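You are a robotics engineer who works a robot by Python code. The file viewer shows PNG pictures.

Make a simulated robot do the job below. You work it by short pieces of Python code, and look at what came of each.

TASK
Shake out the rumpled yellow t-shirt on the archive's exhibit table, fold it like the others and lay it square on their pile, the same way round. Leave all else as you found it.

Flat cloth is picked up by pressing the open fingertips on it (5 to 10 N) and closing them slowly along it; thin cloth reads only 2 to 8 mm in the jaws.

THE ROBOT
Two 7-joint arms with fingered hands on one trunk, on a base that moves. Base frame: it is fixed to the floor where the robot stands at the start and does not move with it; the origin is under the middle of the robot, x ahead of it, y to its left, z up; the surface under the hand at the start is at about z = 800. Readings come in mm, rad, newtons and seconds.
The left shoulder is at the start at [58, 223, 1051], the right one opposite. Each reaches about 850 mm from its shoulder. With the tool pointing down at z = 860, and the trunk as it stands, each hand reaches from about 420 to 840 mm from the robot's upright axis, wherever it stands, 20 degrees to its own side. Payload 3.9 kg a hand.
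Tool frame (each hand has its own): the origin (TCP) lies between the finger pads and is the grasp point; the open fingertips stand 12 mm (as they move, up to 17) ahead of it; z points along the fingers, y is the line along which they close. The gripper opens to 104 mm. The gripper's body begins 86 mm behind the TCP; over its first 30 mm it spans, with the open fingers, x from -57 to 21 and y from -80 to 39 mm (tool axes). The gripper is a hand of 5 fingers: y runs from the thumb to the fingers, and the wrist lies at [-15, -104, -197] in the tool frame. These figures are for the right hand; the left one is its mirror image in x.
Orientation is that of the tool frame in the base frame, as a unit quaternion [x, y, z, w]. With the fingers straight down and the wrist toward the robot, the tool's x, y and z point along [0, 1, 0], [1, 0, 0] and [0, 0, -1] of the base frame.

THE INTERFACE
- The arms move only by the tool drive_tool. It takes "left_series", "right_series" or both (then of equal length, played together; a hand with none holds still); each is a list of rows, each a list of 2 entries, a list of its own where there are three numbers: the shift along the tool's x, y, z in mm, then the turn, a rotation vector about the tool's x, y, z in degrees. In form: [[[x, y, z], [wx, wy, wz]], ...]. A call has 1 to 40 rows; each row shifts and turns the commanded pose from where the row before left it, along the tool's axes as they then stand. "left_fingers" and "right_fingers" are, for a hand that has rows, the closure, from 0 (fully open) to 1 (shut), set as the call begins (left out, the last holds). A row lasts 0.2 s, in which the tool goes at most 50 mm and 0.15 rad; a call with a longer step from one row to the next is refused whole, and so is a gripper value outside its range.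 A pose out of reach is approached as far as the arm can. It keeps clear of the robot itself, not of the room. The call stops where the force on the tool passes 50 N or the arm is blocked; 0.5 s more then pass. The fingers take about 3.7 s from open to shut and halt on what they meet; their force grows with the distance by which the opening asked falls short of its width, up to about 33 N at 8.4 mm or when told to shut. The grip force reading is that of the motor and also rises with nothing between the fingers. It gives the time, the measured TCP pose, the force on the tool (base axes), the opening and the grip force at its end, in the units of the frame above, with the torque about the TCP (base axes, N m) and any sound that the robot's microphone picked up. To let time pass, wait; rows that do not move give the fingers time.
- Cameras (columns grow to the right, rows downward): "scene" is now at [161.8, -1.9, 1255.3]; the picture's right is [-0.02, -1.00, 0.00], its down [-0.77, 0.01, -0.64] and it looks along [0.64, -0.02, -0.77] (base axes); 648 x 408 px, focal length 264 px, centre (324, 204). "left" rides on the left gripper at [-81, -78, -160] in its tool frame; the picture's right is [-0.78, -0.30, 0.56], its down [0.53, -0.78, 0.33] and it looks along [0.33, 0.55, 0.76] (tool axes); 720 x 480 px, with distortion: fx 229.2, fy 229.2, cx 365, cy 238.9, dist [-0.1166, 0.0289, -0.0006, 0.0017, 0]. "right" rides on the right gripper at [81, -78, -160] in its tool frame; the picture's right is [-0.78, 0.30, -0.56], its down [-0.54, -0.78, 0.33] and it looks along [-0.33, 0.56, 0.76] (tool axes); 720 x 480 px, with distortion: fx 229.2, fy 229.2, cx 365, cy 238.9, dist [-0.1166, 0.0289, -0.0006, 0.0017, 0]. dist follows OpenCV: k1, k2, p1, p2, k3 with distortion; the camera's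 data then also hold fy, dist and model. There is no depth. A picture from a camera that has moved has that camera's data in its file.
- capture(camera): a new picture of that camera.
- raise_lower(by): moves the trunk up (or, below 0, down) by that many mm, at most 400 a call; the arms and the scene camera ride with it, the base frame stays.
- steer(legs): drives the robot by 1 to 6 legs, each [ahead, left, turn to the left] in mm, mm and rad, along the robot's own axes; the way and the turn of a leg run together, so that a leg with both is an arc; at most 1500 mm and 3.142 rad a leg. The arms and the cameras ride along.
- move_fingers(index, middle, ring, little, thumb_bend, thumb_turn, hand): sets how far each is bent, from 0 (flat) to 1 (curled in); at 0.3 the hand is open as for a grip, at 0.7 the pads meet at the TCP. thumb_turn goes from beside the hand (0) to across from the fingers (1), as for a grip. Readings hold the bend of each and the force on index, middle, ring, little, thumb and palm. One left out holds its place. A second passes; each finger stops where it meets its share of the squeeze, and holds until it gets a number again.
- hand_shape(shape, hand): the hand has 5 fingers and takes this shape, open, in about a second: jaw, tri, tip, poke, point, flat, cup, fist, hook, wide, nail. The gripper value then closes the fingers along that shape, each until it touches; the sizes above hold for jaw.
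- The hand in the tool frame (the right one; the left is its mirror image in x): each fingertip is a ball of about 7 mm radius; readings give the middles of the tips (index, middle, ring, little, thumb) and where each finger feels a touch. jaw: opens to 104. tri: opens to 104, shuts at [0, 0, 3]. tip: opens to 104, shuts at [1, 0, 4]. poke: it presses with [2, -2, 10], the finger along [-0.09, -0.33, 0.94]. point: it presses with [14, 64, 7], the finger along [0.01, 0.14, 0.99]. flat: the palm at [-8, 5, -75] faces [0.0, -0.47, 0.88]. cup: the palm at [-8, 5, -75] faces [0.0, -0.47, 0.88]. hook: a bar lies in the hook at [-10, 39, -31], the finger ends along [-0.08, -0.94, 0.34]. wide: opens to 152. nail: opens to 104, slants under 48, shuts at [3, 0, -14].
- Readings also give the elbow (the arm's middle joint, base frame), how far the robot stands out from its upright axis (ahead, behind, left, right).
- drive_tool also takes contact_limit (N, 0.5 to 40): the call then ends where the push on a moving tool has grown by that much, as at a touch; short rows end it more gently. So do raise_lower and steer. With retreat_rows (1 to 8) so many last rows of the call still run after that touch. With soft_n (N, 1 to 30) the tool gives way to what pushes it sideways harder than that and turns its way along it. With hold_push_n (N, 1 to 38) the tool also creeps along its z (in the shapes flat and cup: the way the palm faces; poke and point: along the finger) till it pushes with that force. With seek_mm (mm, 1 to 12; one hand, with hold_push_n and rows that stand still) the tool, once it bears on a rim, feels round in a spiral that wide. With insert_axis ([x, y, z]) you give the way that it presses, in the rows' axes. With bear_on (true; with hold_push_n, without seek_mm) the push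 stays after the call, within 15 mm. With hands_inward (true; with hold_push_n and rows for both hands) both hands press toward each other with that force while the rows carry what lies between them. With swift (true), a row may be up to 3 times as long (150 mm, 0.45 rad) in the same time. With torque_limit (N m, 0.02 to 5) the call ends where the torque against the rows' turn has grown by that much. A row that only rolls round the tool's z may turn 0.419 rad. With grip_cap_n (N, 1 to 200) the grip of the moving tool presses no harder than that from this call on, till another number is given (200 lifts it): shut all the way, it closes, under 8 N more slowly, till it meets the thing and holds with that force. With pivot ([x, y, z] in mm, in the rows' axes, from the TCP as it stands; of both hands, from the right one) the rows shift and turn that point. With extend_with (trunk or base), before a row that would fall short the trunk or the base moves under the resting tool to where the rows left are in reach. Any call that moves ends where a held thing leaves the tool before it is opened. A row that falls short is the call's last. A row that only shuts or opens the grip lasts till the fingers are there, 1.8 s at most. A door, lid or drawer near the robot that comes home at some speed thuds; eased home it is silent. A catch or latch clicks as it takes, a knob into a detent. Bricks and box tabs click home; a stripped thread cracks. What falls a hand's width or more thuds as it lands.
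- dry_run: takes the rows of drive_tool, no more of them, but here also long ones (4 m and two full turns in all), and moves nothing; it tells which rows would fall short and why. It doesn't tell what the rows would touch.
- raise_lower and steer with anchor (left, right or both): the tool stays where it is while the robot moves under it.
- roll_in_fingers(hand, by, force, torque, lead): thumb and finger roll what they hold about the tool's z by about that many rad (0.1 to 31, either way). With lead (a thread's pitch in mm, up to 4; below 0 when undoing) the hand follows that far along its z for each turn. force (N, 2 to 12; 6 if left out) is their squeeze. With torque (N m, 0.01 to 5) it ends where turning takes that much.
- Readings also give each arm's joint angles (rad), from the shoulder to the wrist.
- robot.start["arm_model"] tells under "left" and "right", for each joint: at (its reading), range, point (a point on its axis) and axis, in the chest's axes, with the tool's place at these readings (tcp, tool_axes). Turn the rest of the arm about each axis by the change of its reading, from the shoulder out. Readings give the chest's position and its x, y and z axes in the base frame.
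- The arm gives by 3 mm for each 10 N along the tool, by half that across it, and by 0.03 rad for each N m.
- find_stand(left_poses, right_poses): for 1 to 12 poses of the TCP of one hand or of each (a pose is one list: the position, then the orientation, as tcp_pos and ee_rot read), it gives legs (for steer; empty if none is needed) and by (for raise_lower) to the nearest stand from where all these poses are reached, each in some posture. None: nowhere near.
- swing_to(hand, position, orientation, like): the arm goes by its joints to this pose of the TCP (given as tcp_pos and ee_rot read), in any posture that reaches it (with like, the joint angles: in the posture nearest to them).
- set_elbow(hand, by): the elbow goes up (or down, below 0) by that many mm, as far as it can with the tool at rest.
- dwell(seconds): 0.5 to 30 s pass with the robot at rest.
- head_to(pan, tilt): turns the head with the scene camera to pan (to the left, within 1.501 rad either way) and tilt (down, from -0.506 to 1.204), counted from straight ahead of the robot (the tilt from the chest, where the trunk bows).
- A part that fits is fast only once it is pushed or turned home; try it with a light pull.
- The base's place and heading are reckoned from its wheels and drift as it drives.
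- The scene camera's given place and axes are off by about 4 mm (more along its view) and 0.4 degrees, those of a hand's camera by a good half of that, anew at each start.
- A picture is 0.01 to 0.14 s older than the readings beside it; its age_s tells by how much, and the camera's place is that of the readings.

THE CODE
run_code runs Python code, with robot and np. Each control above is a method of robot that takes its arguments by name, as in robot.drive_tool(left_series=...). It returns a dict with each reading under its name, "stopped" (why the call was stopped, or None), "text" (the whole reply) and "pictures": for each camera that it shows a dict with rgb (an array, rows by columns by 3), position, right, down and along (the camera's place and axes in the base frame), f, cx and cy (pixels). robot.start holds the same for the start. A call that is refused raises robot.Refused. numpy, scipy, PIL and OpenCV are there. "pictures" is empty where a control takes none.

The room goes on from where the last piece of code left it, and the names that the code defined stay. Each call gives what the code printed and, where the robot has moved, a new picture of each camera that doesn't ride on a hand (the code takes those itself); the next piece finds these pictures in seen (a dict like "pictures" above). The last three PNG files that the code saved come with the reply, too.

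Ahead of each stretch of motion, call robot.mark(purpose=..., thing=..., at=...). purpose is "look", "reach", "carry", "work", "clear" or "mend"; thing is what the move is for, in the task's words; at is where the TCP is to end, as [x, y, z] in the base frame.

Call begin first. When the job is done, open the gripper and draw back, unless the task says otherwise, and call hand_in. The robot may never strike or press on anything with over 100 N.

Request:
begin()

```text
The code runs in /workdir/runs/start0.
time: 0.0
left_tcp_pos: [565.2, 255.3, 978.9]
left_ee_rot: [0.708, 0.706, 0.0, 0.0]
left_force: [0.0, 0.0, 0.0]
left_ft_torque: [0.0, 0.0, 0.0]
left_gripper_width: 103.6
left_finger_force: 0.1
left_shape: jaw
left_bend: [0.3, 0.3, 0.3, 0.3, 0.3, 0.97]
left_finger forces: [0.0, 0.0, 0.0, 0.0, 0.1, 0.0]
left_fingertips: [[-5.5, 58.9, 2.7], [11.1, 58.6, 4.0], [27.6, 59.7, -0.1], [43.9, 56.9, -18.9], [-0.1, -58.8, 2.6]]
left_joint angles: [1.496, 0.826, -0.812, 1.801, 1.033, -1.71, 0.712]
left_elbow: [287.0, 454.0, 1008.0]
right_tcp_pos: [529.2, -239.8, 1019.8]
right_ee_rot: [0.706, 0.708, -0.001, -0.001]
right_force: [0.0, 0.0, 0.0]
right_ft_torque: [0.0, 0.0, 0.0]
right_gripper_width: 103.6
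right_finger_force: 0.0
right_shape: jaw
right_bend: [0.3, 0.3, 0.3, 0.3, 0.3, 0.97]
right_finger forces: [0.0, 0.0, 0.1, 0.1, 0.0, 0.0]
right_fingertips: [[6.0, 58.5, 2.9], [-10.9, 59.6, 4.1], [-28.8, 59.7, 0.4], [-43.4, 57.2, -18.2], [0.1, -58.8, 1.9]]
right_joint angles: [1.738, 0.895, -1.005, 1.887, -1.93, 1.717, -2.292]
right_elbow: [276.0, -468.0, 1061.0]
trunk travel left (down, up): [-175.0, 217.0]
robot x, y, heading: [-2.9, -1.7, -0.001]
stands out: [640.0, 420.0, 540.0, 550.0]
chest position: [20.7, -0.0, 1056.6]
chest axes: [[0.9856, 0.0, -0.1689], [0.0, 1.0, 0.0], [0.1689, 0.0, 0.9856]]
head pan, tilt: [-0.023, 0.707]
at 0 s; pictures: scene
```

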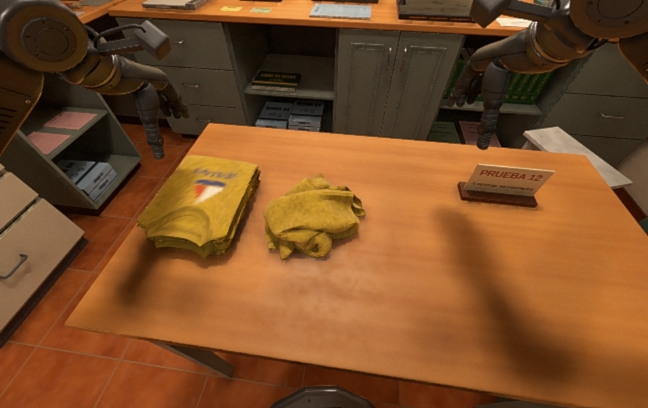

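```python
from PIL import Image
import cv2, json
print(robot.start.keys())
print(robot.start['arm_model'])
def save(p,name,scale=2,crop=None):
    im=Image.fromarray(np.asarray(p['rgb']).astype(np.uint8))
    if crop: im=im.crop(crop)
    im=im.resize((int(im.width*scale),int(im.height*scale)),Image.BICUBIC)
    im.save(name)
S=robot.capture(camera='scene'); print(S.keys()); print(S['text'])
ps=S['pictures']['scene']; print({k:v for k,v in ps.items() if k!='rgb'})
pl=robot.capture(camera='left')['pictures']['left']
pr=robot.capture(camera='right')['pictures']['right']
print({k:v for k,v in pl.items() if k!='rgb'})
save(ps,'s.png',4,(110,120,400,290)); save(pl,'l.png',2); save(pr,'r.png',2)
```

```text
dict_keys(['stopped', 'text', 'time', 'left_tcp_pos', 'left_ee_rot', 'left_force', 'left_ft_torque', 'left_gripper_width', 'left_finger_force', 'left_shape', 'left_bend', 'left_finger forces', 'left_fingertips', 'left_joint angles', 'left_elbow', 'right_tcp_pos', 'right_ee_rot', 'right_force', 'right_ft_torque', 'right_gripper_width', 'right_finger_force', 'right_shape', 'right_bend', 'right_finger forces', 'right_fingertips', 'right_joint angles', 'right_elbow', 'trunk travel left (down, up)', 'robot x, y, heading', 'stands out', 'chest position', 'chest axes', 'head pan, tilt', 'pictures', 'arm_model'])
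{'left': {'at': [1.4961, 0.82554, -0.81105, 1.8017, 1.03271, -1.71077, 0.7114], 'range': [[-1.15192, 2.96706], [-0.40143, 2.56563], [-2.56563, 2.56563], [0.03491, 2.51327], [-2.86234, 2.86234], [-2.00713, 2.00713], [-3.00197, 3.00197]], 'point': [[37.6, 153.5, 0.3], [37.6, 223.1, 0.3], [104.1, 295.3, -4.5], [270.8, 454.0, -2.8], [326.4, 403.5, 61.4], [410.9, 270.5, 193.5], [451.0, 270.4, 155.9]], 'axis': [[0.0, -1.0, 0.0], [0.0724, 0.0, 0.9974], [-0.6763, -0.735, 0.0491], [0.4524, -0.4671, -0.7597], [-0.4111, 0.6468, -0.6424], [-0.4477, -0.7571, -0.4758], [-0.729, 0.0009, 0.6845]], 'slides': [False, False, False, False, False, False, False], 'tcp': [547.4, 255.3, 16.9], 'tool_axes': [[0.001, 1.0, -0.0003], [0.9854, -0.0009, 0.1703], [0.1703, -0.0004, -0.9854]]}, 'right': {'at': [1.7387, 0.89605, -1.00531, 1.88653, -1.92946, 1.71705, -2.29214], 'range': [[-1.15192, 2.96706], [-0.40143, 2.56563], [-2.56563, 2.56563], [0.03491, 2.51327], [-2.86234, 2.86234], [-2.00713, 2.00713], [-3.00197, 3.00197]], 'point': [[37.6, -153.5, 0.3], [37.6, -223.0, 0.3], [98.1, -299.8, 10.7], [250.5, -468.3, 47.8], [298.6, -407.9, 109.4], [368.5, -254.9, 227.7], [408.6, -254.8, 190.0]], 'axis': [[0.0, -1.0, 0.0], [0.1693, 0.0, -0.9856], [0.6157, -0.7808, 0.1058], [-0.5553, -0.3347, 0.7613], [0.3402, 0.7439, 0.5752], [-0.5157, 0.6591, -0.5475], [0.7284, 0.0008, -0.6851]], 'slides': [False, False, False, False, False, False, False], 'tcp': [504.9, -239.8, 51.0], 'tool_axes': [[-0.0018, 1.0, -0.0007], [0.9855, 0.0019, 0.1694], [0.1694, -0.0004, -0.9855]]}}
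dict_keys(['stopped', 'text', 'taken', 'pictures'])
taken
{'position': array([ 161.8,   -1.9, 1255.3]), 'right': array([-0.0222, -0.9997,  0.0038]), 'down': array([-0.7687,  0.0146, -0.6395]), 'along': array([ 0.6392, -0.0171, -0.7688]), 'f': 263.9, 'cx': 324.0, 'cy': 204.0, 'age_s': 0.036}
{'position': array([ 488.2,  174.7, 1138.5]), 'right': array([-0.298 , -0.7761, -0.5558]), 'down': array([-0.7768,  0.5356, -0.3313]), 'along': array([ 0.5548,  0.333 , -0.7624]), 'f': 229.2, 'cx': 365.0, 'cy': 238.9, 'fy': 229.2, 'dist': array([-0.1166,  0.0289, -0.0006,  0.0017,  0.    ]), 'model': 'radial', 'age_s': 0.042}
at 0 s; pictures: s.png, l.png, r.png
```

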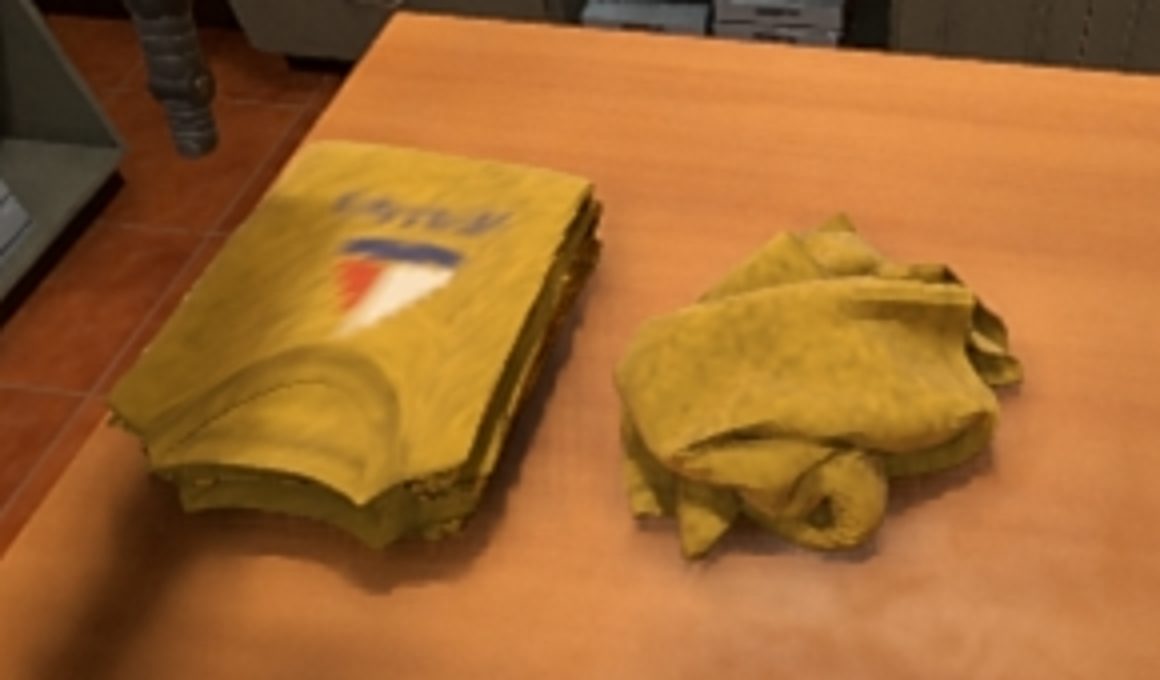

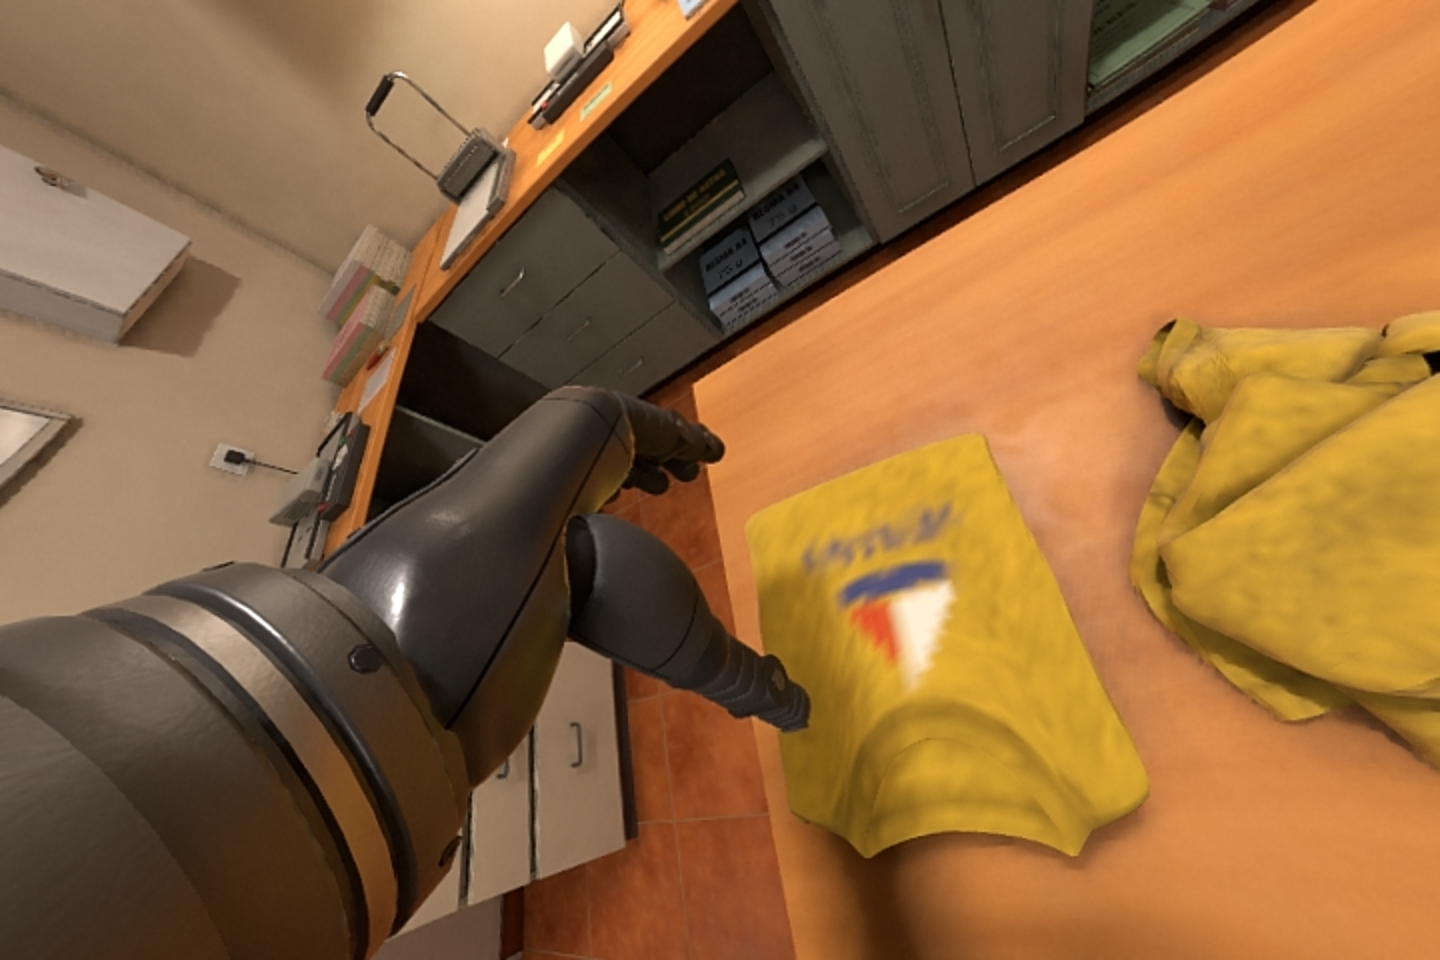

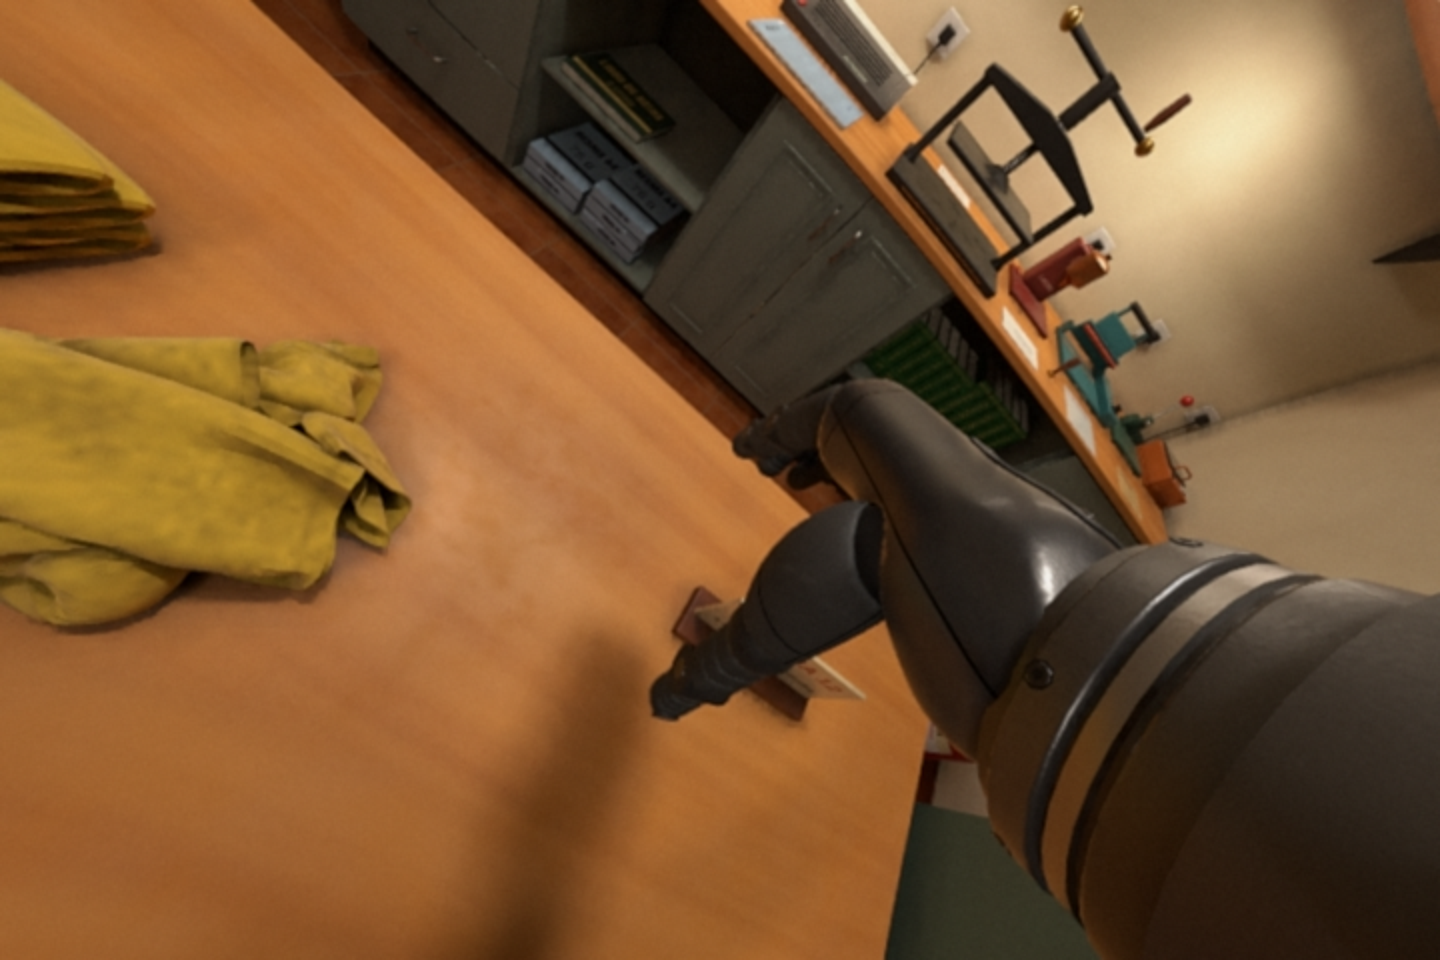

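```python
from scipy.spatial.transform import Rotation as Rot
from PIL import ImageDraw
np.set_printoptions(precision=1,suppress=True,linewidth=160)
def ray(p,u,v):
    x=(u-p['cx'])/p['f']; y=(v-p['cy'])/p.get('fy',p['f'])
    if 'dist' in p:
        K=np.array([[p['f'],0,p['cx']],[0,p.get('fy',p['f']),p['cy']],[0,0,1.]])
        q=cv2.undistortPointsIter(np.array([[[u,v]]],float),K,np.array(p['dist'],float),None,None,(cv2.TERM_CRITERIA_COUNT|cv2.TERM_CRITERIA_EPS,100,1e-9))[0,0]
        x,y=q
    d=x*np.array(p['right'])+y*np.array(p['down'])+np.array(p['along'])
    return np.array(p['position'],float),d/np.linalg.norm(d)
def onz(p,u,v,z=800):
    o,d=ray(p,u,v); return o+d*(z-o[2])/d[2]
def proj(p,X):
    X=np.asarray(X,float)-p['position']
    z=X@p['along']; x=X@p['right']/z; y=X@p['down']/z
    if 'dist' in p:
        k1,k2,p1,p2,k3=p['dist']; r2=x*x+y*y; s=1+k1*r2+k2*r2*r2+k3*r2**3
        x,y=x*s+2*p1*x*y+p2*(r2+2*x*x), y*s+p1*(r2+2*y*y)+2*p2*x*y
    u=p['f']*x+p['cx']; v=p.get('fy',p['f'])*y+p['cy']
    u=np.where(z>1,u,-1e4)
    return np.stack([u,v],-1)
def tri(*obs):
    A=np.zeros((3,3));b=np.zeros(3);R=[]
    for p,u,v in obs:
        o,d=ray(p,u,v);M=np.eye(3)-np.outer(d,d);A+=M;b+=M@o;R.append((o,M))
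    X=np.linalg.solve(A,b)
    return X,[round(float(np.linalg.norm(M@(X-o))),1) for o,M in R]
def ortho(p,name,z=800,xr=(200,950),yr=(-600,550),s=1.2,grid=50,pts=()):
    H=int((xr[1]-xr[0])*s);W=int((yr[1]-yr[0])*s)
    xs=xr[1]-(np.arange(H)+.5)/s; ys=yr[1]-(np.arange(W)+.5)/s
    X=np.stack([*np.meshgrid(xs,ys,indexing='ij'),np.full((H,W),z)],-1)
    uv=proj(p,X).astype(np.float32)
    im=cv2.remap(np.asarray(p['rgb']).astype(np.uint8),uv[...,0]-.5,uv[...,1]-.5,cv2.INTER_CUBIC)
    im=Image.fromarray(im); d=ImageDraw.Draw(im,'RGBA')
    if grid:
        for x in range(int(np.ceil(xr[0]/grid))*grid,xr[1],grid):
            r=(xr[1]-x)*s; d.line([(0,r),(W,r)],fill=(255,255,255,70 if x%100==0 else 30)); d.text((2,r-11),str(x),fill=(0,255,255,255))
        for y in range(int(np.ceil(yr[0]/grid))*grid,yr[1],grid):
            c=(yr[1]-y)*s; d.line([(c,0),(c,H)],fill=(255,255,255,70 if y%100==0 else 30)); d.text((c+2,2),str(y),fill=(0,255,255,255))
    for q in pts:
        r=(xr[1]-q[0])*s;c=(yr[1]-q[1])*s; d.ellipse([c-4,r-4,c+4,r+4],outline=(255,0,0,255))
    if name: im.save(name)
    return im
ps0,pl0,pr0=ps,pl,pr
print('table far left',tri((ps,110+395/4,120+13/4),(pl,693/2,383/2)))
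for n,a,b in [('far left',(308,143),(745,525)),('far right',(592,182),(985,434)),('near right',(465,465),(1148,797)),('collar R',(365,503),(1078,856)),('collar L',(155,468),(868,857)),('near left',(108,402),(790,810)),('logo tip',(338,335),(910,690))]:
    print(n,tri((ps,110+a[0]/4,120+a[1]/4),(pl,b[0]/2,b[1]/2)))
for uv in [(209,123),(66,324),(586,155),(640,398),(640,225),(458,183),(460,199),(537,207)]: print(uv,onz(ps,*uv))
ortho(ps,'o.png')
ortho(pl,'o2.png',z=845,xr=(350,800),yr=(-100,500),s=2)
```

```text
table far left (array([880.4, 330.3, 791.4]), [4.9, 4.9])
far left (array([651.4, 304.6, 851.2]), [2.1, 2.1])
far right (array([609.6, 132.2, 857.4]), [2.6, 2.6])
near right (array([424. , 166.9, 853.1]), [0.6, 0.6])
collar R (array([408.7, 207.6, 848. ]), [0.9, 0.9])
collar L (array([430.3, 308.7, 845.6]), [1.3, 1.3])
near left (array([465.3, 343.8, 849.5]), [0.4, 0.4])
logo tip (array([502. , 244. , 853.2]), [1.3, 1.3])
(209, 123) [863.4 326.4 800. ]
(66, 324) [295.1 412.1 800. ]
(586, 155) [ 697.1 -715.1  800. ]
(640, 398) [ 179.3 -445.8  800. ]
(640, 225) [ 469.8 -679.4  800. ]
(458, 183) [ 600.  -336.3  800. ]
(460, 199) [ 549.3 -323.2  800. ]
(537, 207) [ 522.6 -487.1  800. ]
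at 0 s; pictures: o.png, o2.png
```

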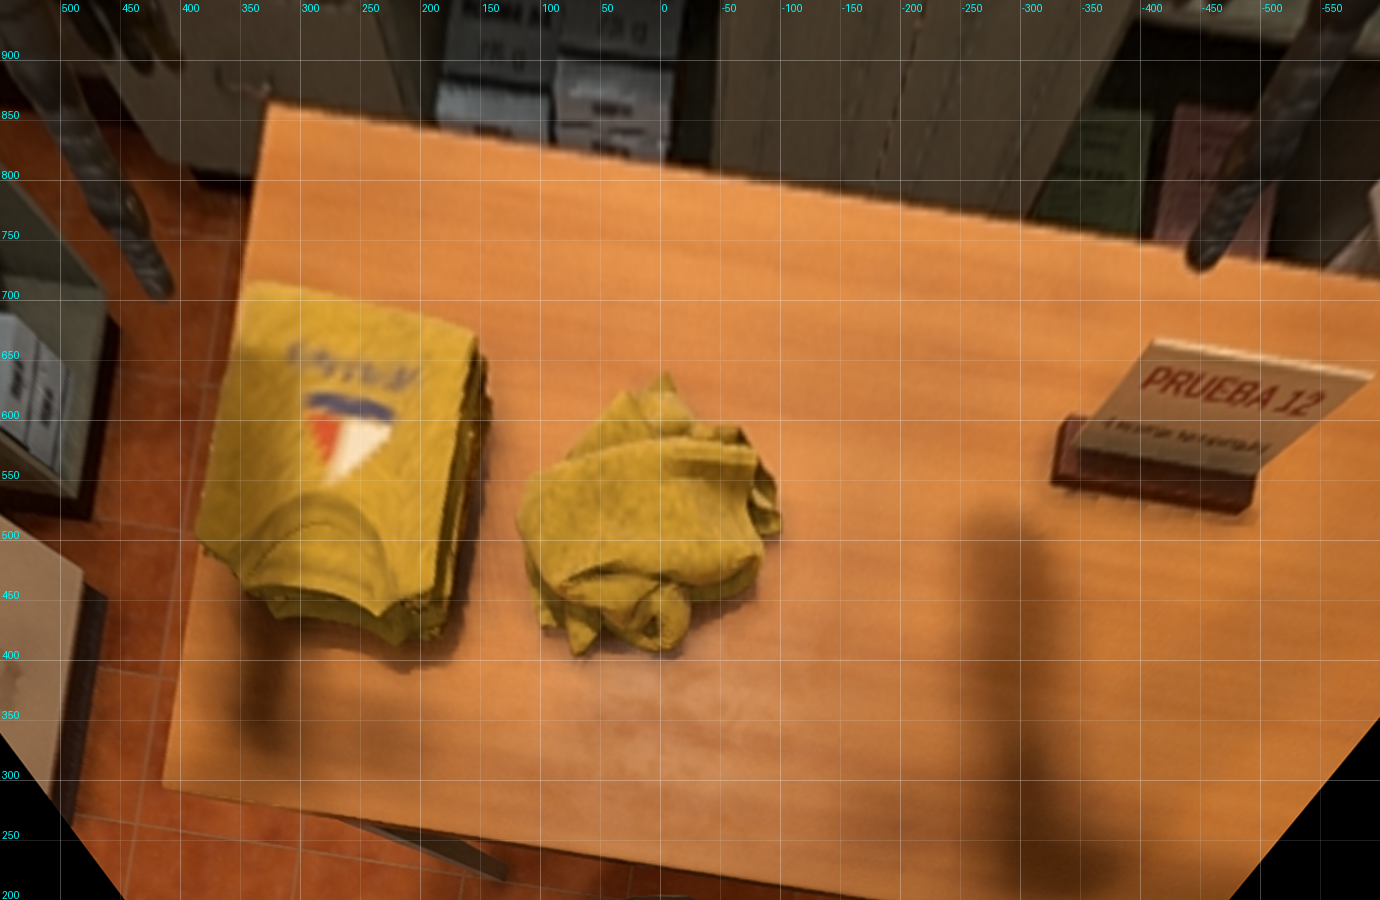

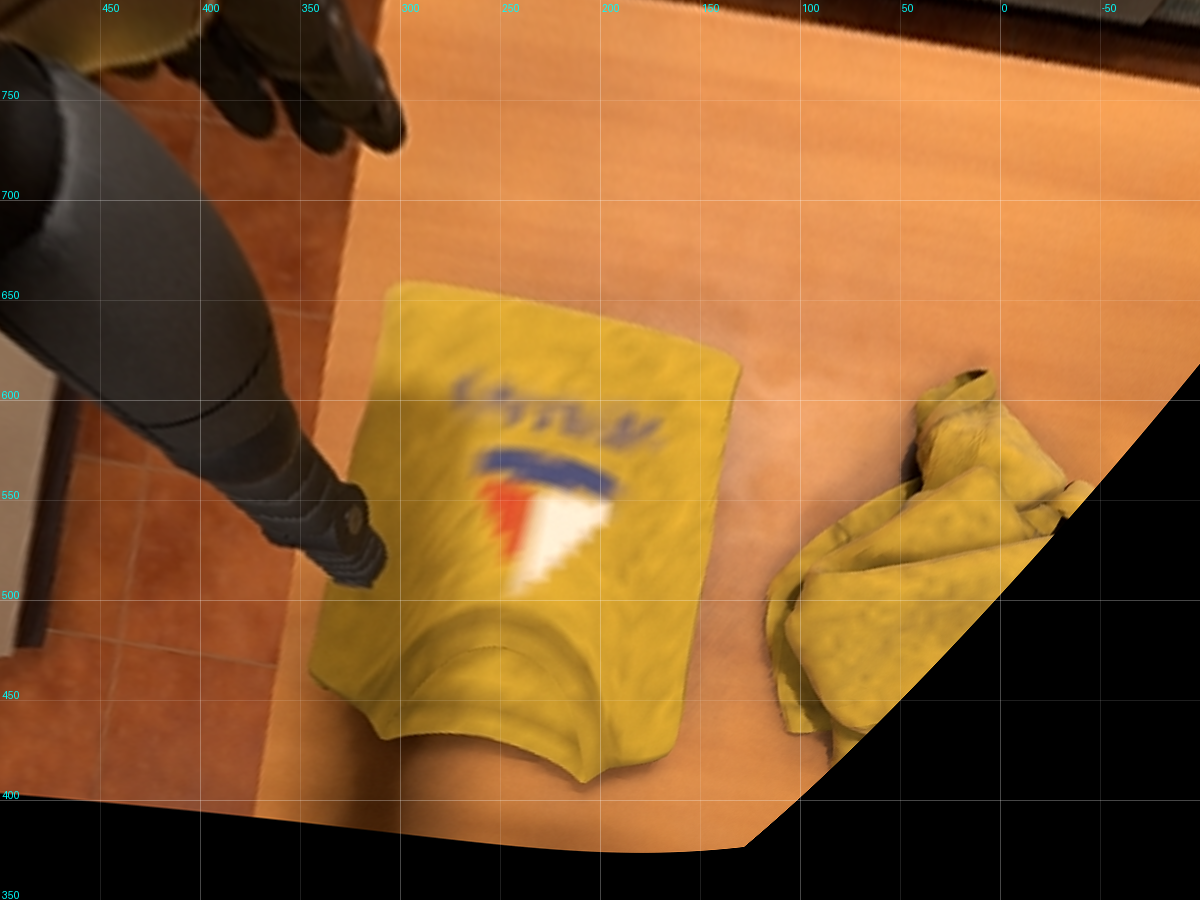

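```python
def multi(cam,n=6):
    P=[robot.capture(camera=cam)['pictures'][cam] for i in range(n)]
    p=dict(P[-1]); p['rgb']=np.mean([q['rgb'].astype(float) for q in P],0).round().astype(np.uint8); return p
def enh(p,name,crop,scale,gamma=0.8,sharp=1.0):
    a=np.asarray(p['rgb'])[crop[1]:crop[3],crop[0]:crop[2]].astype(np.float32)
    a=cv2.resize(a,None,fx=scale,fy=scale,interpolation=cv2.INTER_CUBIC)
    a=a+sharp*(a-cv2.GaussianBlur(a,(0,0),scale*1.2))
    a=np.clip(a,0,255)/255
    im=Image.fromarray((a**gamma*255).astype(np.uint8))
    d=ImageDraw.Draw(im)
    st=20 if scale>=3 else 50
    for u in range((crop[0]//st+1)*st,crop[2],st): d.text(((u-crop[0])*scale,0),'|%d'%u,fill=(0,255,255))
    for v in range((crop[1]//st+1)*st,crop[3],st): d.text((0,(v-crop[1])*scale-5),'-%d'%v,fill=(0,255,255))
    im.save(name)
ps,pl,pr=multi('scene'),multi('left'),multi('right')
enh(ps,'s.png',(190,140,380,280),7)
enh(pl,'l.png',(540,130,720,400),4)
enh(pr,'r.png',(0,20,230,330),4)
```

```text
at 0 s; pictures: s.png, l.png, r.png
```

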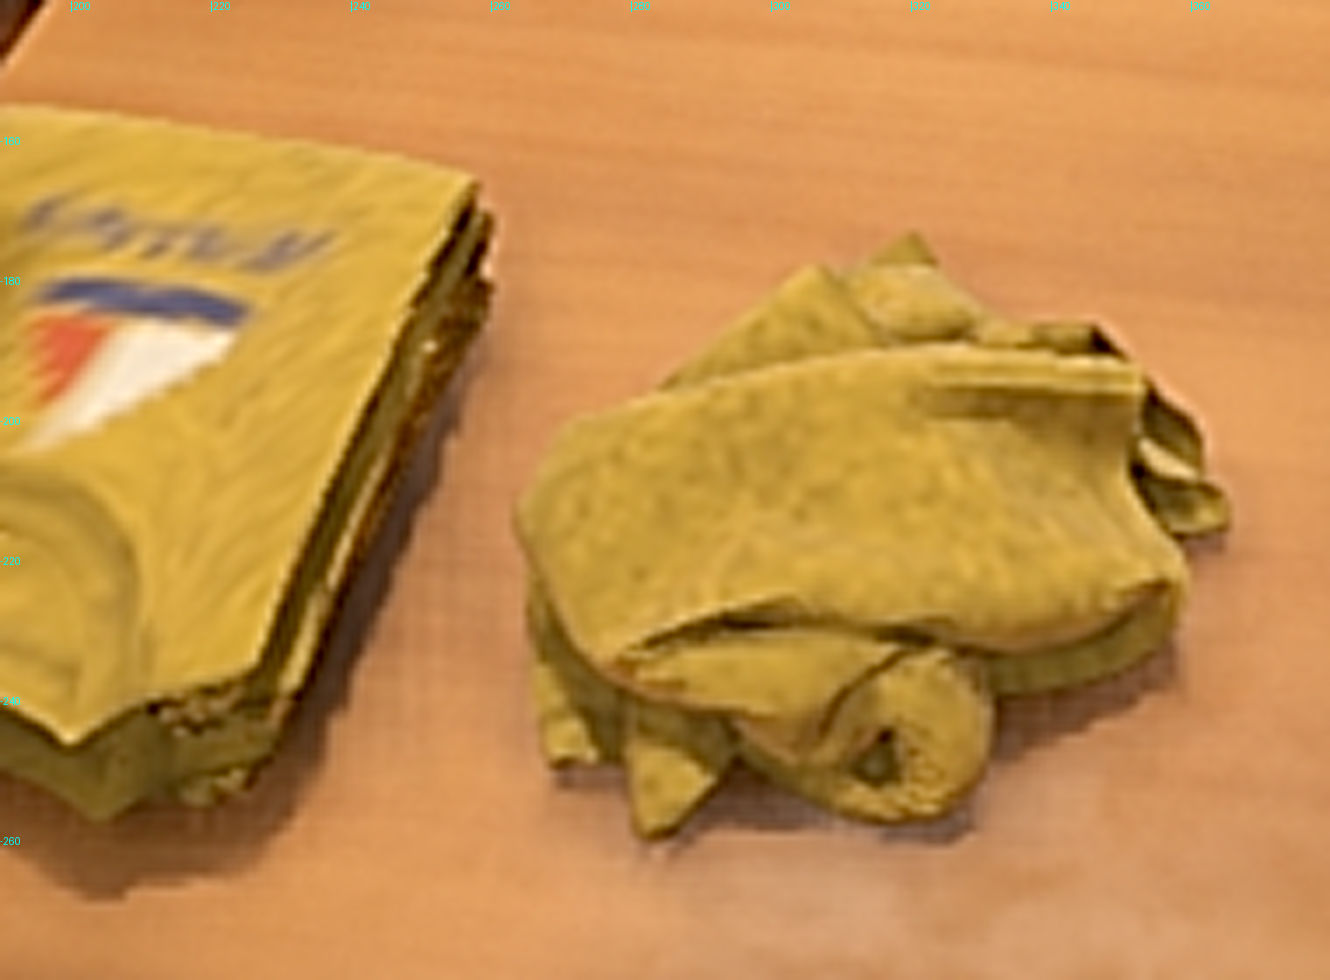

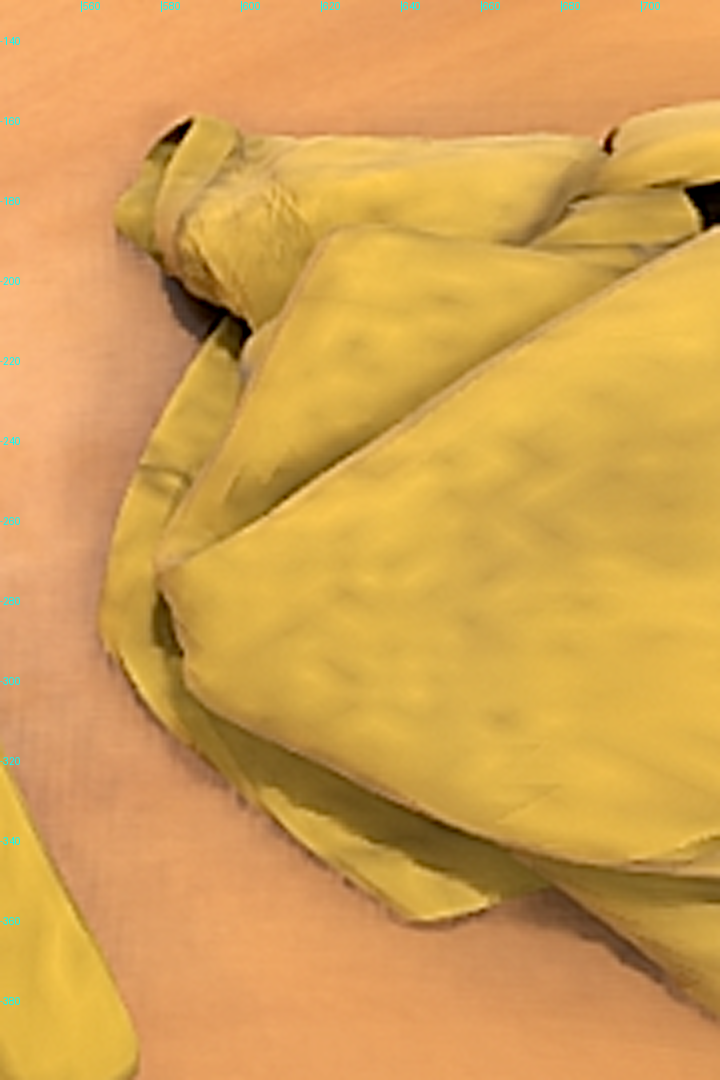

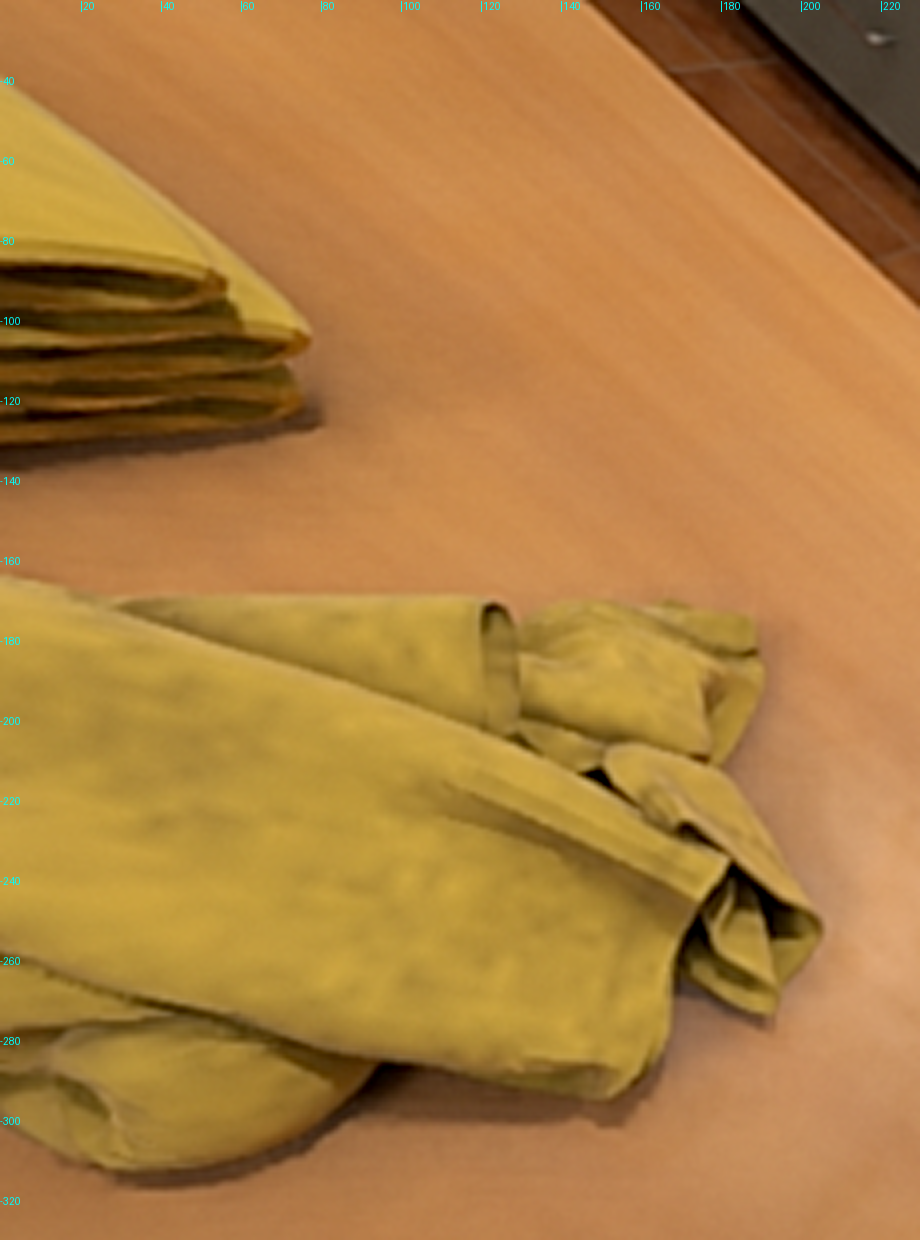

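```python
def s7(x,y): return (ps,190+x/7,140+y/7)
def r4(x,y): return (pr,x/4,20+y/4)
def l4(x,y): return (pl,540+x/4,130+y/4)
print('hem far fold',tri(s7(1140,372),r4(730,860)))
print('hem near corner',tri(s7(1185,580),r4(655,1060)))
print('hem mid',tri(s7(1130,480),r4(677,955)))
print('tip low',tri(s7(1228,515),r4(775,1015)))
print('fold pt',tri(s7(815,268),r4(490,600),l4(340,228)))
print('far tip',tri(s7(912,233),r4(755,620),l4(190,118)))
print('left corner',tri(s7(565,425),l4(160,570)))
print('hole',tri(s7(880,760),r4(85,1100)))
AM=robot.start['arm_model']
def fk_chest(h,q,allp=False):
    m=AM[h]; R=np.eye(3); t=np.zeros(3); P=[];A=[]
    for i in range(7):
        a=np.array(m['axis'][i]);a=a/np.linalg.norm(a);p=np.array(m['point'][i])
        P.append(R@p+t);A.append(R@a)
        Ri=Rot.from_rotvec(a*(q[i]-m['at'][i])).as_matrix()
        t=R@(p-Ri@p)+t; R=R@Ri
    pos=R@np.array(m['tcp'])+t; Rt=R@np.array(m['tool_axes']).T
    return (pos,Rt,np.array(P),np.array(A)) if allp else (pos,Rt)
st=robot.start
C=np.array(st['chest axes']).T; c0=np.array(st['chest position'])
for h in ('left','right'):
    p,R=fk_chest(h,st[h+'_joint angles']); print(C@p+c0, Rot.from_matrix(C@R).as_quat().round(3).tolist())
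print(robot.dry_run(right_series=[[[160,-50,150],[0,0,0]]])['text'])
print(robot.dry_run(right_series=[[[160,-50,150],[0,0,-90]]])['text'])
print(robot.dry_run(right_series=[[[160,-50,150],[0,0,90]]])['text'])
print(robot.dry_run(right_series=[[[160,-50,-350],[0,0,0]]])['text'])
print(robot.dry_run(right_series=[[[160,-50,-400],[-70,0,0]]])['text'])
```

```text
hem far fold (array([532.5, -69.8, 846.4]), [2.9, 2.9])
hem near corner (array([474.9, -82. , 817.5]), [0.6, 0.6])
hem mid (array([504.9, -68.5, 826.3]), [0.2, 0.2])
tip low (array([ 505.8, -100.3,  807.2]), [0.2, 0.2])
fold pt (array([558.8,  23.2, 867.3]), [3.3, 0.7, 3.2])
far tip (array([624.5,  -6.9, 817. ]), [2.7, 0.8, 3.0])
left corner (array([513.4,  96.2, 846.5]), [1.3, 1.3])
hole (array([418.1,   6.7, 815. ]), [0.3, 0.3])
[563.2 255.5 980.4] [0.707, 0.707, -0.0, 0.001]
[ 527.  -239.3 1021.4] [0.706, 0.708, 0.0, 0.0]
every row is in reach
right fingertips at the last pose, as now bent (base frame): [[536.0, -74.0, 868.0], [537.0, -91.0, 867.0], [537.0, -108.0, 871.0], [535.0, -123.0, 890.0], [419.0, -80.0, 869.0]]
right hand would fall short: row 1 (row 1: joint 7 at its end (1 is at the shoulder); short by 100.0 mm and 0.716 rad; another posture of the arm reaches the last pose; with extend_with the robot looks for a place from which the rows are in reach)
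right fingertips at the last pose, as now bent (base frame): [[472.0, -22.0, 868.0], [489.0, -21.0, 867.0], [506.0, -21.0, 871.0], [521.0, -23.0, 890.0], [478.0, -139.0, 869.0]]
every row is in reach
right fingertips at the last pose, as now bent (base frame): [[484.0, -138.0, 868.0], [467.0, -139.0, 867.0], [450.0, -139.0, 871.0], [435.0, -137.0, 890.0], [478.0, -21.0, 869.0]]
every row is in reach
right fingertips at the last pose, as now bent (base frame): [[536.0, -74.0, 1368.0], [537.0, -91.0, 1367.0], [537.0, -108.0, 1371.0], [535.0, -123.0, 1390.0], [419.0, -80.0, 1369.0]]
every row is in reach
right fingertips at the last pose, as now bent (base frame): [[501.0, -74.0, 1474.0], [502.0, -91.0, 1475.0], [498.0, -108.0, 1476.0], [480.0, -123.0, 1481.0], [460.0, -80.0, 1365.0]]
at 0 s; pictures: scene
```

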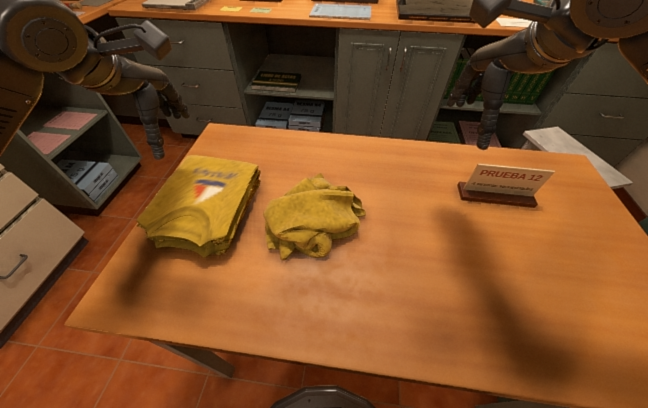

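```python
from scipy.spatial.transform import Slerp
from scipy.interpolate import CubicSpline
R0=np.array([[0,1,0],[1,0,0],[0,0,-1.]]).T
def ori(yaw=0,pitch=0,roll=0):
    # yaw about base z (deg); pitch>0 tips the fingers forward (away from wrist); roll>0 tips the fingers to the left
    return Rot.from_euler('z',yaw,degrees=True).as_matrix()@Rot.from_euler('x',roll,degrees=True).as_matrix()@Rot.from_euler('y',-pitch,degrees=True).as_matrix()@R0
last=dict(robot.start)
def pose(h): return np.array(last[h+'_tcp_pos'],float),Rot.from_quat(last[h+'_ee_rot']).as_matrix()
def rows_from(p,R,poses):
    rows=[]
    for p2,R2 in poses:
        rows.append([(R.T@(np.array(p2)-p)).tolist(),np.degrees(Rot.from_matrix(R.T@R2).as_rotvec()).tolist()])
        p,R=np.array(p2,float),R2
    return rows
def dry(h,poses):
    p,R=pose(h); t=robot.dry_run(**{h+'_series':rows_from(p,R,poses)})['text']; return t.split('\n')[0]
for h,sg in (('left',1),('right',-1)):
  for P in [(300,0),(350,150*sg),(450,0),(650,0),(720,100*sg),(450,-150*sg),(650,-150*sg),(500,250*sg)]:
    out=[]
    for yaw in (-135,-90,-60,-30,0,30,60,90,135):
        t=dry(h,[((P[0],P[1],815),ori(yaw))])
        out.append(('%d:ok'%yaw) if t.startswith('every') else '%d:%s'%(yaw,'--'))
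    print(h,P,' '.join(out))
print(dry('right',[((300,0,815),ori(0))]))
print(dry('left',[((300,0,815),ori(0))]))
```

```text
left (300, 0) -135:ok -90:ok -60:ok -30:-- 0:ok 30:ok 60:-- 90:-- 135:--
left (350, 150) -135:ok -90:ok -60:ok -30:-- 0:-- 30:-- 60:ok 90:ok 135:--
left (450, 0) -135:ok -90:ok -60:ok -30:ok 0:ok 30:ok 60:ok 90:ok 135:--
left (650, 0) -135:-- -90:ok -60:ok -30:ok 0:ok 30:ok 60:ok 90:-- 135:--
left (720, 100) -135:-- -90:-- -60:ok -30:ok 0:ok 30:ok 60:ok 90:-- 135:--
left (450, -150) -135:ok -90:ok -60:ok -30:ok 0:ok 30:ok 60:-- 90:-- 135:--
left (650, -150) -135:-- -90:-- -60:ok -30:ok 0:ok 30:-- 60:-- 90:-- 135:--
left (500, 250) -135:ok -90:ok -60:ok -30:ok 0:ok 30:ok 60:ok 90:ok 135:ok
right (300, 0) -135:ok -90:ok -60:ok -30:ok 0:ok 30:-- 60:ok 90:ok 135:--
right (350, -150) -135:ok -90:ok -60:ok -30:-- 0:-- 30:-- 60:ok 90:-- 135:--
right (450, 0) -135:ok -90:ok -60:ok -30:ok 0:ok 30:ok 60:ok 90:-- 135:--
right (650, 0) -135:-- -90:-- -60:ok -30:ok 0:ok 30:ok 60:-- 90:-- 135:--
right (720, -100) -135:-- -90:-- -60:ok -30:ok 0:ok 30:-- 60:-- 90:-- 135:--
right (450, 150) -135:-- -90:-- -60:-- -30:ok 0:ok 30:ok 60:ok 90:-- 135:--
right (650, 150) -135:-- -90:-- -60:-- -30:-- 0:ok 30:ok 60:-- 90:-- 135:--
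right (500, -250) -135:ok -90:ok -60:ok -30:ok 0:ok 30:ok 60:-- 90:-- 135:--
every row is in reach
every row is in reach
at 0 s; pictures: scene
```

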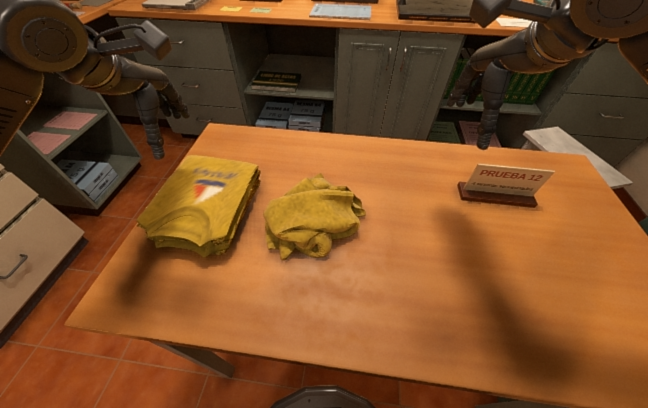

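```python
cmd={h:pose(h) for h in ('left','right')}
def upd(r,reset=False):
    for k,v in r.items():
        if k not in('pictures','text'): last[k]=v
    if reset or r.get('stopped'):
        for h in cmd: cmd[h]=pose(h)
def show(r=None):
    if r is not None and r.get('stopped'): print('STOPPED',r['stopped'])
    if r is not None:
        for l in r['text'].split('\n'):
            if 'short' in l or 'sound' in l or 'heard' in l: print('!!',l)
    for h in ('left','right'):
        p,R=pose(h); print(h,p,'err',p-cmd[h][0],'F',np.array(last[h+'_force']),'w',last[h+'_gripper_width'],'g',last[h+'_finger_force'],last[h+'_finger forces'],'q',last[h+'_joint angles'])
    print('t',last['time'],'chest',last['chest position'])
def curve(h,wps,m=400):
    p0,Ra=cmd[h]; P=[p0];Rs=[Ra]
    for w in wps:
        if isinstance(w,tuple) and len(w)==2: P.append(np.array(w[0],float));Rs.append(w[1] if w[1] is not None else Rs[-1])
        else: P.append(np.array(w,float));Rs.append(Rs[-1])
    return np.array(P),Rot.from_matrix(np.array(Rs))
from scipy.interpolate import PchipInterpolator
def plan(left=None,right=None,v=40,w=0.13,ease=True):
    H={h:curve(h,x) for h,x in(('left',left),('right',right)) if x is not None}
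    def seg(P,Rs): return np.maximum(np.linalg.norm(np.diff(P,axis=0),axis=1)/v,(Rs[:-1].inv()*Rs[1:]).magnitude()/w)+1e-3
    segs={h:seg(*H[h]) for h in H}
    if len(H)==2 and len(segs['left'])==len(segs['right']):
        mx=np.maximum(segs['left'],segs['right']); segs={h:mx for h in H}
    T=max(s.sum() for s in segs.values()); n=max(1,int(np.ceil(T)))
    while True:
        t=np.arange(1,n+1)/n
        if ease and n>=4:
            tt=np.linspace(0,1,1001); a=min(.35,2.0/n); vel=np.minimum(1,np.minimum(tt,1-tt)/a+.15); cs=np.cumsum(vel);cs=(cs-cs[0])/(cs[-1]-cs[0]); t=np.interp(t,tt,cs)
        out={};ok=True
        for h,(P,Rs) in H.items():
            k=np.r_[0,np.cumsum(segs[h])];k/=k[-1]
            pp=PchipInterpolator(k,P)(t); RR=Slerp(k,Rs)(np.clip(t,0,1)).as_matrix()
            out[h]=list(zip(pp,RR)); rows=np.array(rows_from(*cmd[h],out[h]))
            if np.linalg.norm(rows[:,0],axis=1).max()>min(49.5,v*1.22) or np.radians(np.linalg.norm(rows[:,1],axis=1).max())>0.148: ok=False
        if ok: return out
        n+=1
def play(out,lf=None,rf=None,check=True,tail=0,**kw):
    n=len(next(iter(out.values())))
    if tail:
        out={h:out[h]+[out[h][-1]]*tail for h in out}; n+=tail
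    for i in range(0,n,40):
        a={h+'_series':rows_from(*cmd[h],out[h][i:i+40]) for h in out}
        if check:
            t=robot.dry_run(**a)['text']
            if not t.startswith('every'): print('DRY:',t); raise RuntimeError('not in reach')
        if lf is not None and 'left' in out: a['left_fingers']=lf
        if rf is not None and 'right' in out: a['right_fingers']=rf
        r=robot.drive_tool(**a,**kw)
        for h in out: cmd[h]=out[h][i:i+40][-1]
        upd(r)
        if r['stopped']: break
    return r
def go(left=None,right=None,v=40,w=0.13,ease=True,**kw):
    r=play(plan(left,right,v,w,ease),**kw); show(r); return r
robot.mark(purpose='reach',thing='hem of the rumpled yellow t-shirt',at=[480,-55,885])
r=go(right=[((495,-90,950),ori(0)),((480,-55,885),ori(0))],rf=0.25)
print(r['text'])
pr=multi('right',3); ps=multi('scene',3)
enh(pr,'r.png',(100,120,460,440),3.5)
ortho(pr,'o.png',z=822,xr=(380,660),yr=(-160,130),s=3.5,grid=20)
```

```text
left [565.3 256.1 978.6] err [ 0.1  0.8 -0.3] F [0.  0.1 0. ] w 103.6 g 0.0 [0.1, 0.0, 0.0, 0.1, 0.1, 0.0] q [1.494, 0.826, -0.812, 1.801, 1.033, -1.71, 0.712]
right [479.6 -55.4 886.8] err [-0.4 -0.4  1.8] F [0.2 0.  0.1] w 77.8 g 0.0 [0.0, 0.0, 0.1, 0.1, 0.0, 0.1] q [1.628, 0.513, -1.333, 2.087, -2.218, 1.73, -1.703]
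t 2.5 chest [20.6, 0.8, 1057.1]
time: 2.5
left_tcp_pos: [565.3, 256.1, 978.6]
left_ee_rot: [0.707, 0.707, -0.001, 0.0]
left_force: [0.0, 0.1, 0.0]
left_ft_torque: [-0.01, 0.0, -0.01]
left_gripper_width: 103.6
left_finger_force: 0.0
left_shape: jaw
left_bend: [0.3, 0.3, 0.3, 0.3, 0.3, 0.97]
left_finger forces: [0.1, 0.0, 0.0, 0.1, 0.1, 0.0]
left_fingertips: [[-5.5, 58.9, 2.7], [11.1, 58.6, 4.0], [27.6, 59.7, -0.1], [43.9, 56.9, -18.9], [-0.1, -58.8, 2.6]]
left_joint angles: [1.494, 0.826, -0.812, 1.801, 1.033, -1.71, 0.712]
left_elbow: [287.0, 454.0, 1008.0]
right_tcp_pos: [479.6, -55.4, 886.8]
right_ee_rot: [0.706, 0.708, -0.002, -0.001]
right_force: [0.2, 0.0, 0.1]
right_ft_torque: [-0.01, 0.03, 0.0]
right_gripper_width: 77.8
right_finger_force: 0.0
right_shape: jaw
right_bend: [0.4, 0.4, 0.4, 0.41, 0.4, 0.99]
right_finger forces: [0.0, 0.0, 0.1, 0.1, 0.0, 0.1]
right_fingertips: [[5.7, 46.0, 3.9], [-11.2, 45.6, 3.5], [-27.0, 46.9, -0.1], [-41.9, 46.1, -13.7], [-0.7, -47.0, 3.4]]
right_joint angles: [1.628, 0.513, -1.333, 2.087, -2.218, 1.73, -1.703]
right_elbow: [351.0, -367.0, 1023.0]
right joints allow a turn about the tool's z of: [5.236, -1.047]
trunk travel left (down, up): [-175.0, 217.0]
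robot x, y, heading: [-2.9, -1.7, -0.001]
stands out: [640.0, 420.0, 540.0, 430.0]
chest position: [20.6, 0.8, 1057.1]
chest axes: [[0.9857, -0.0001, -0.1683], [0.0, 1.0, -0.0008], [0.1683, 0.0008, 0.9857]]
head pan, tilt: [-0.023, 0.707]
at 3 s; pictures: scene, r.png, o.png
```

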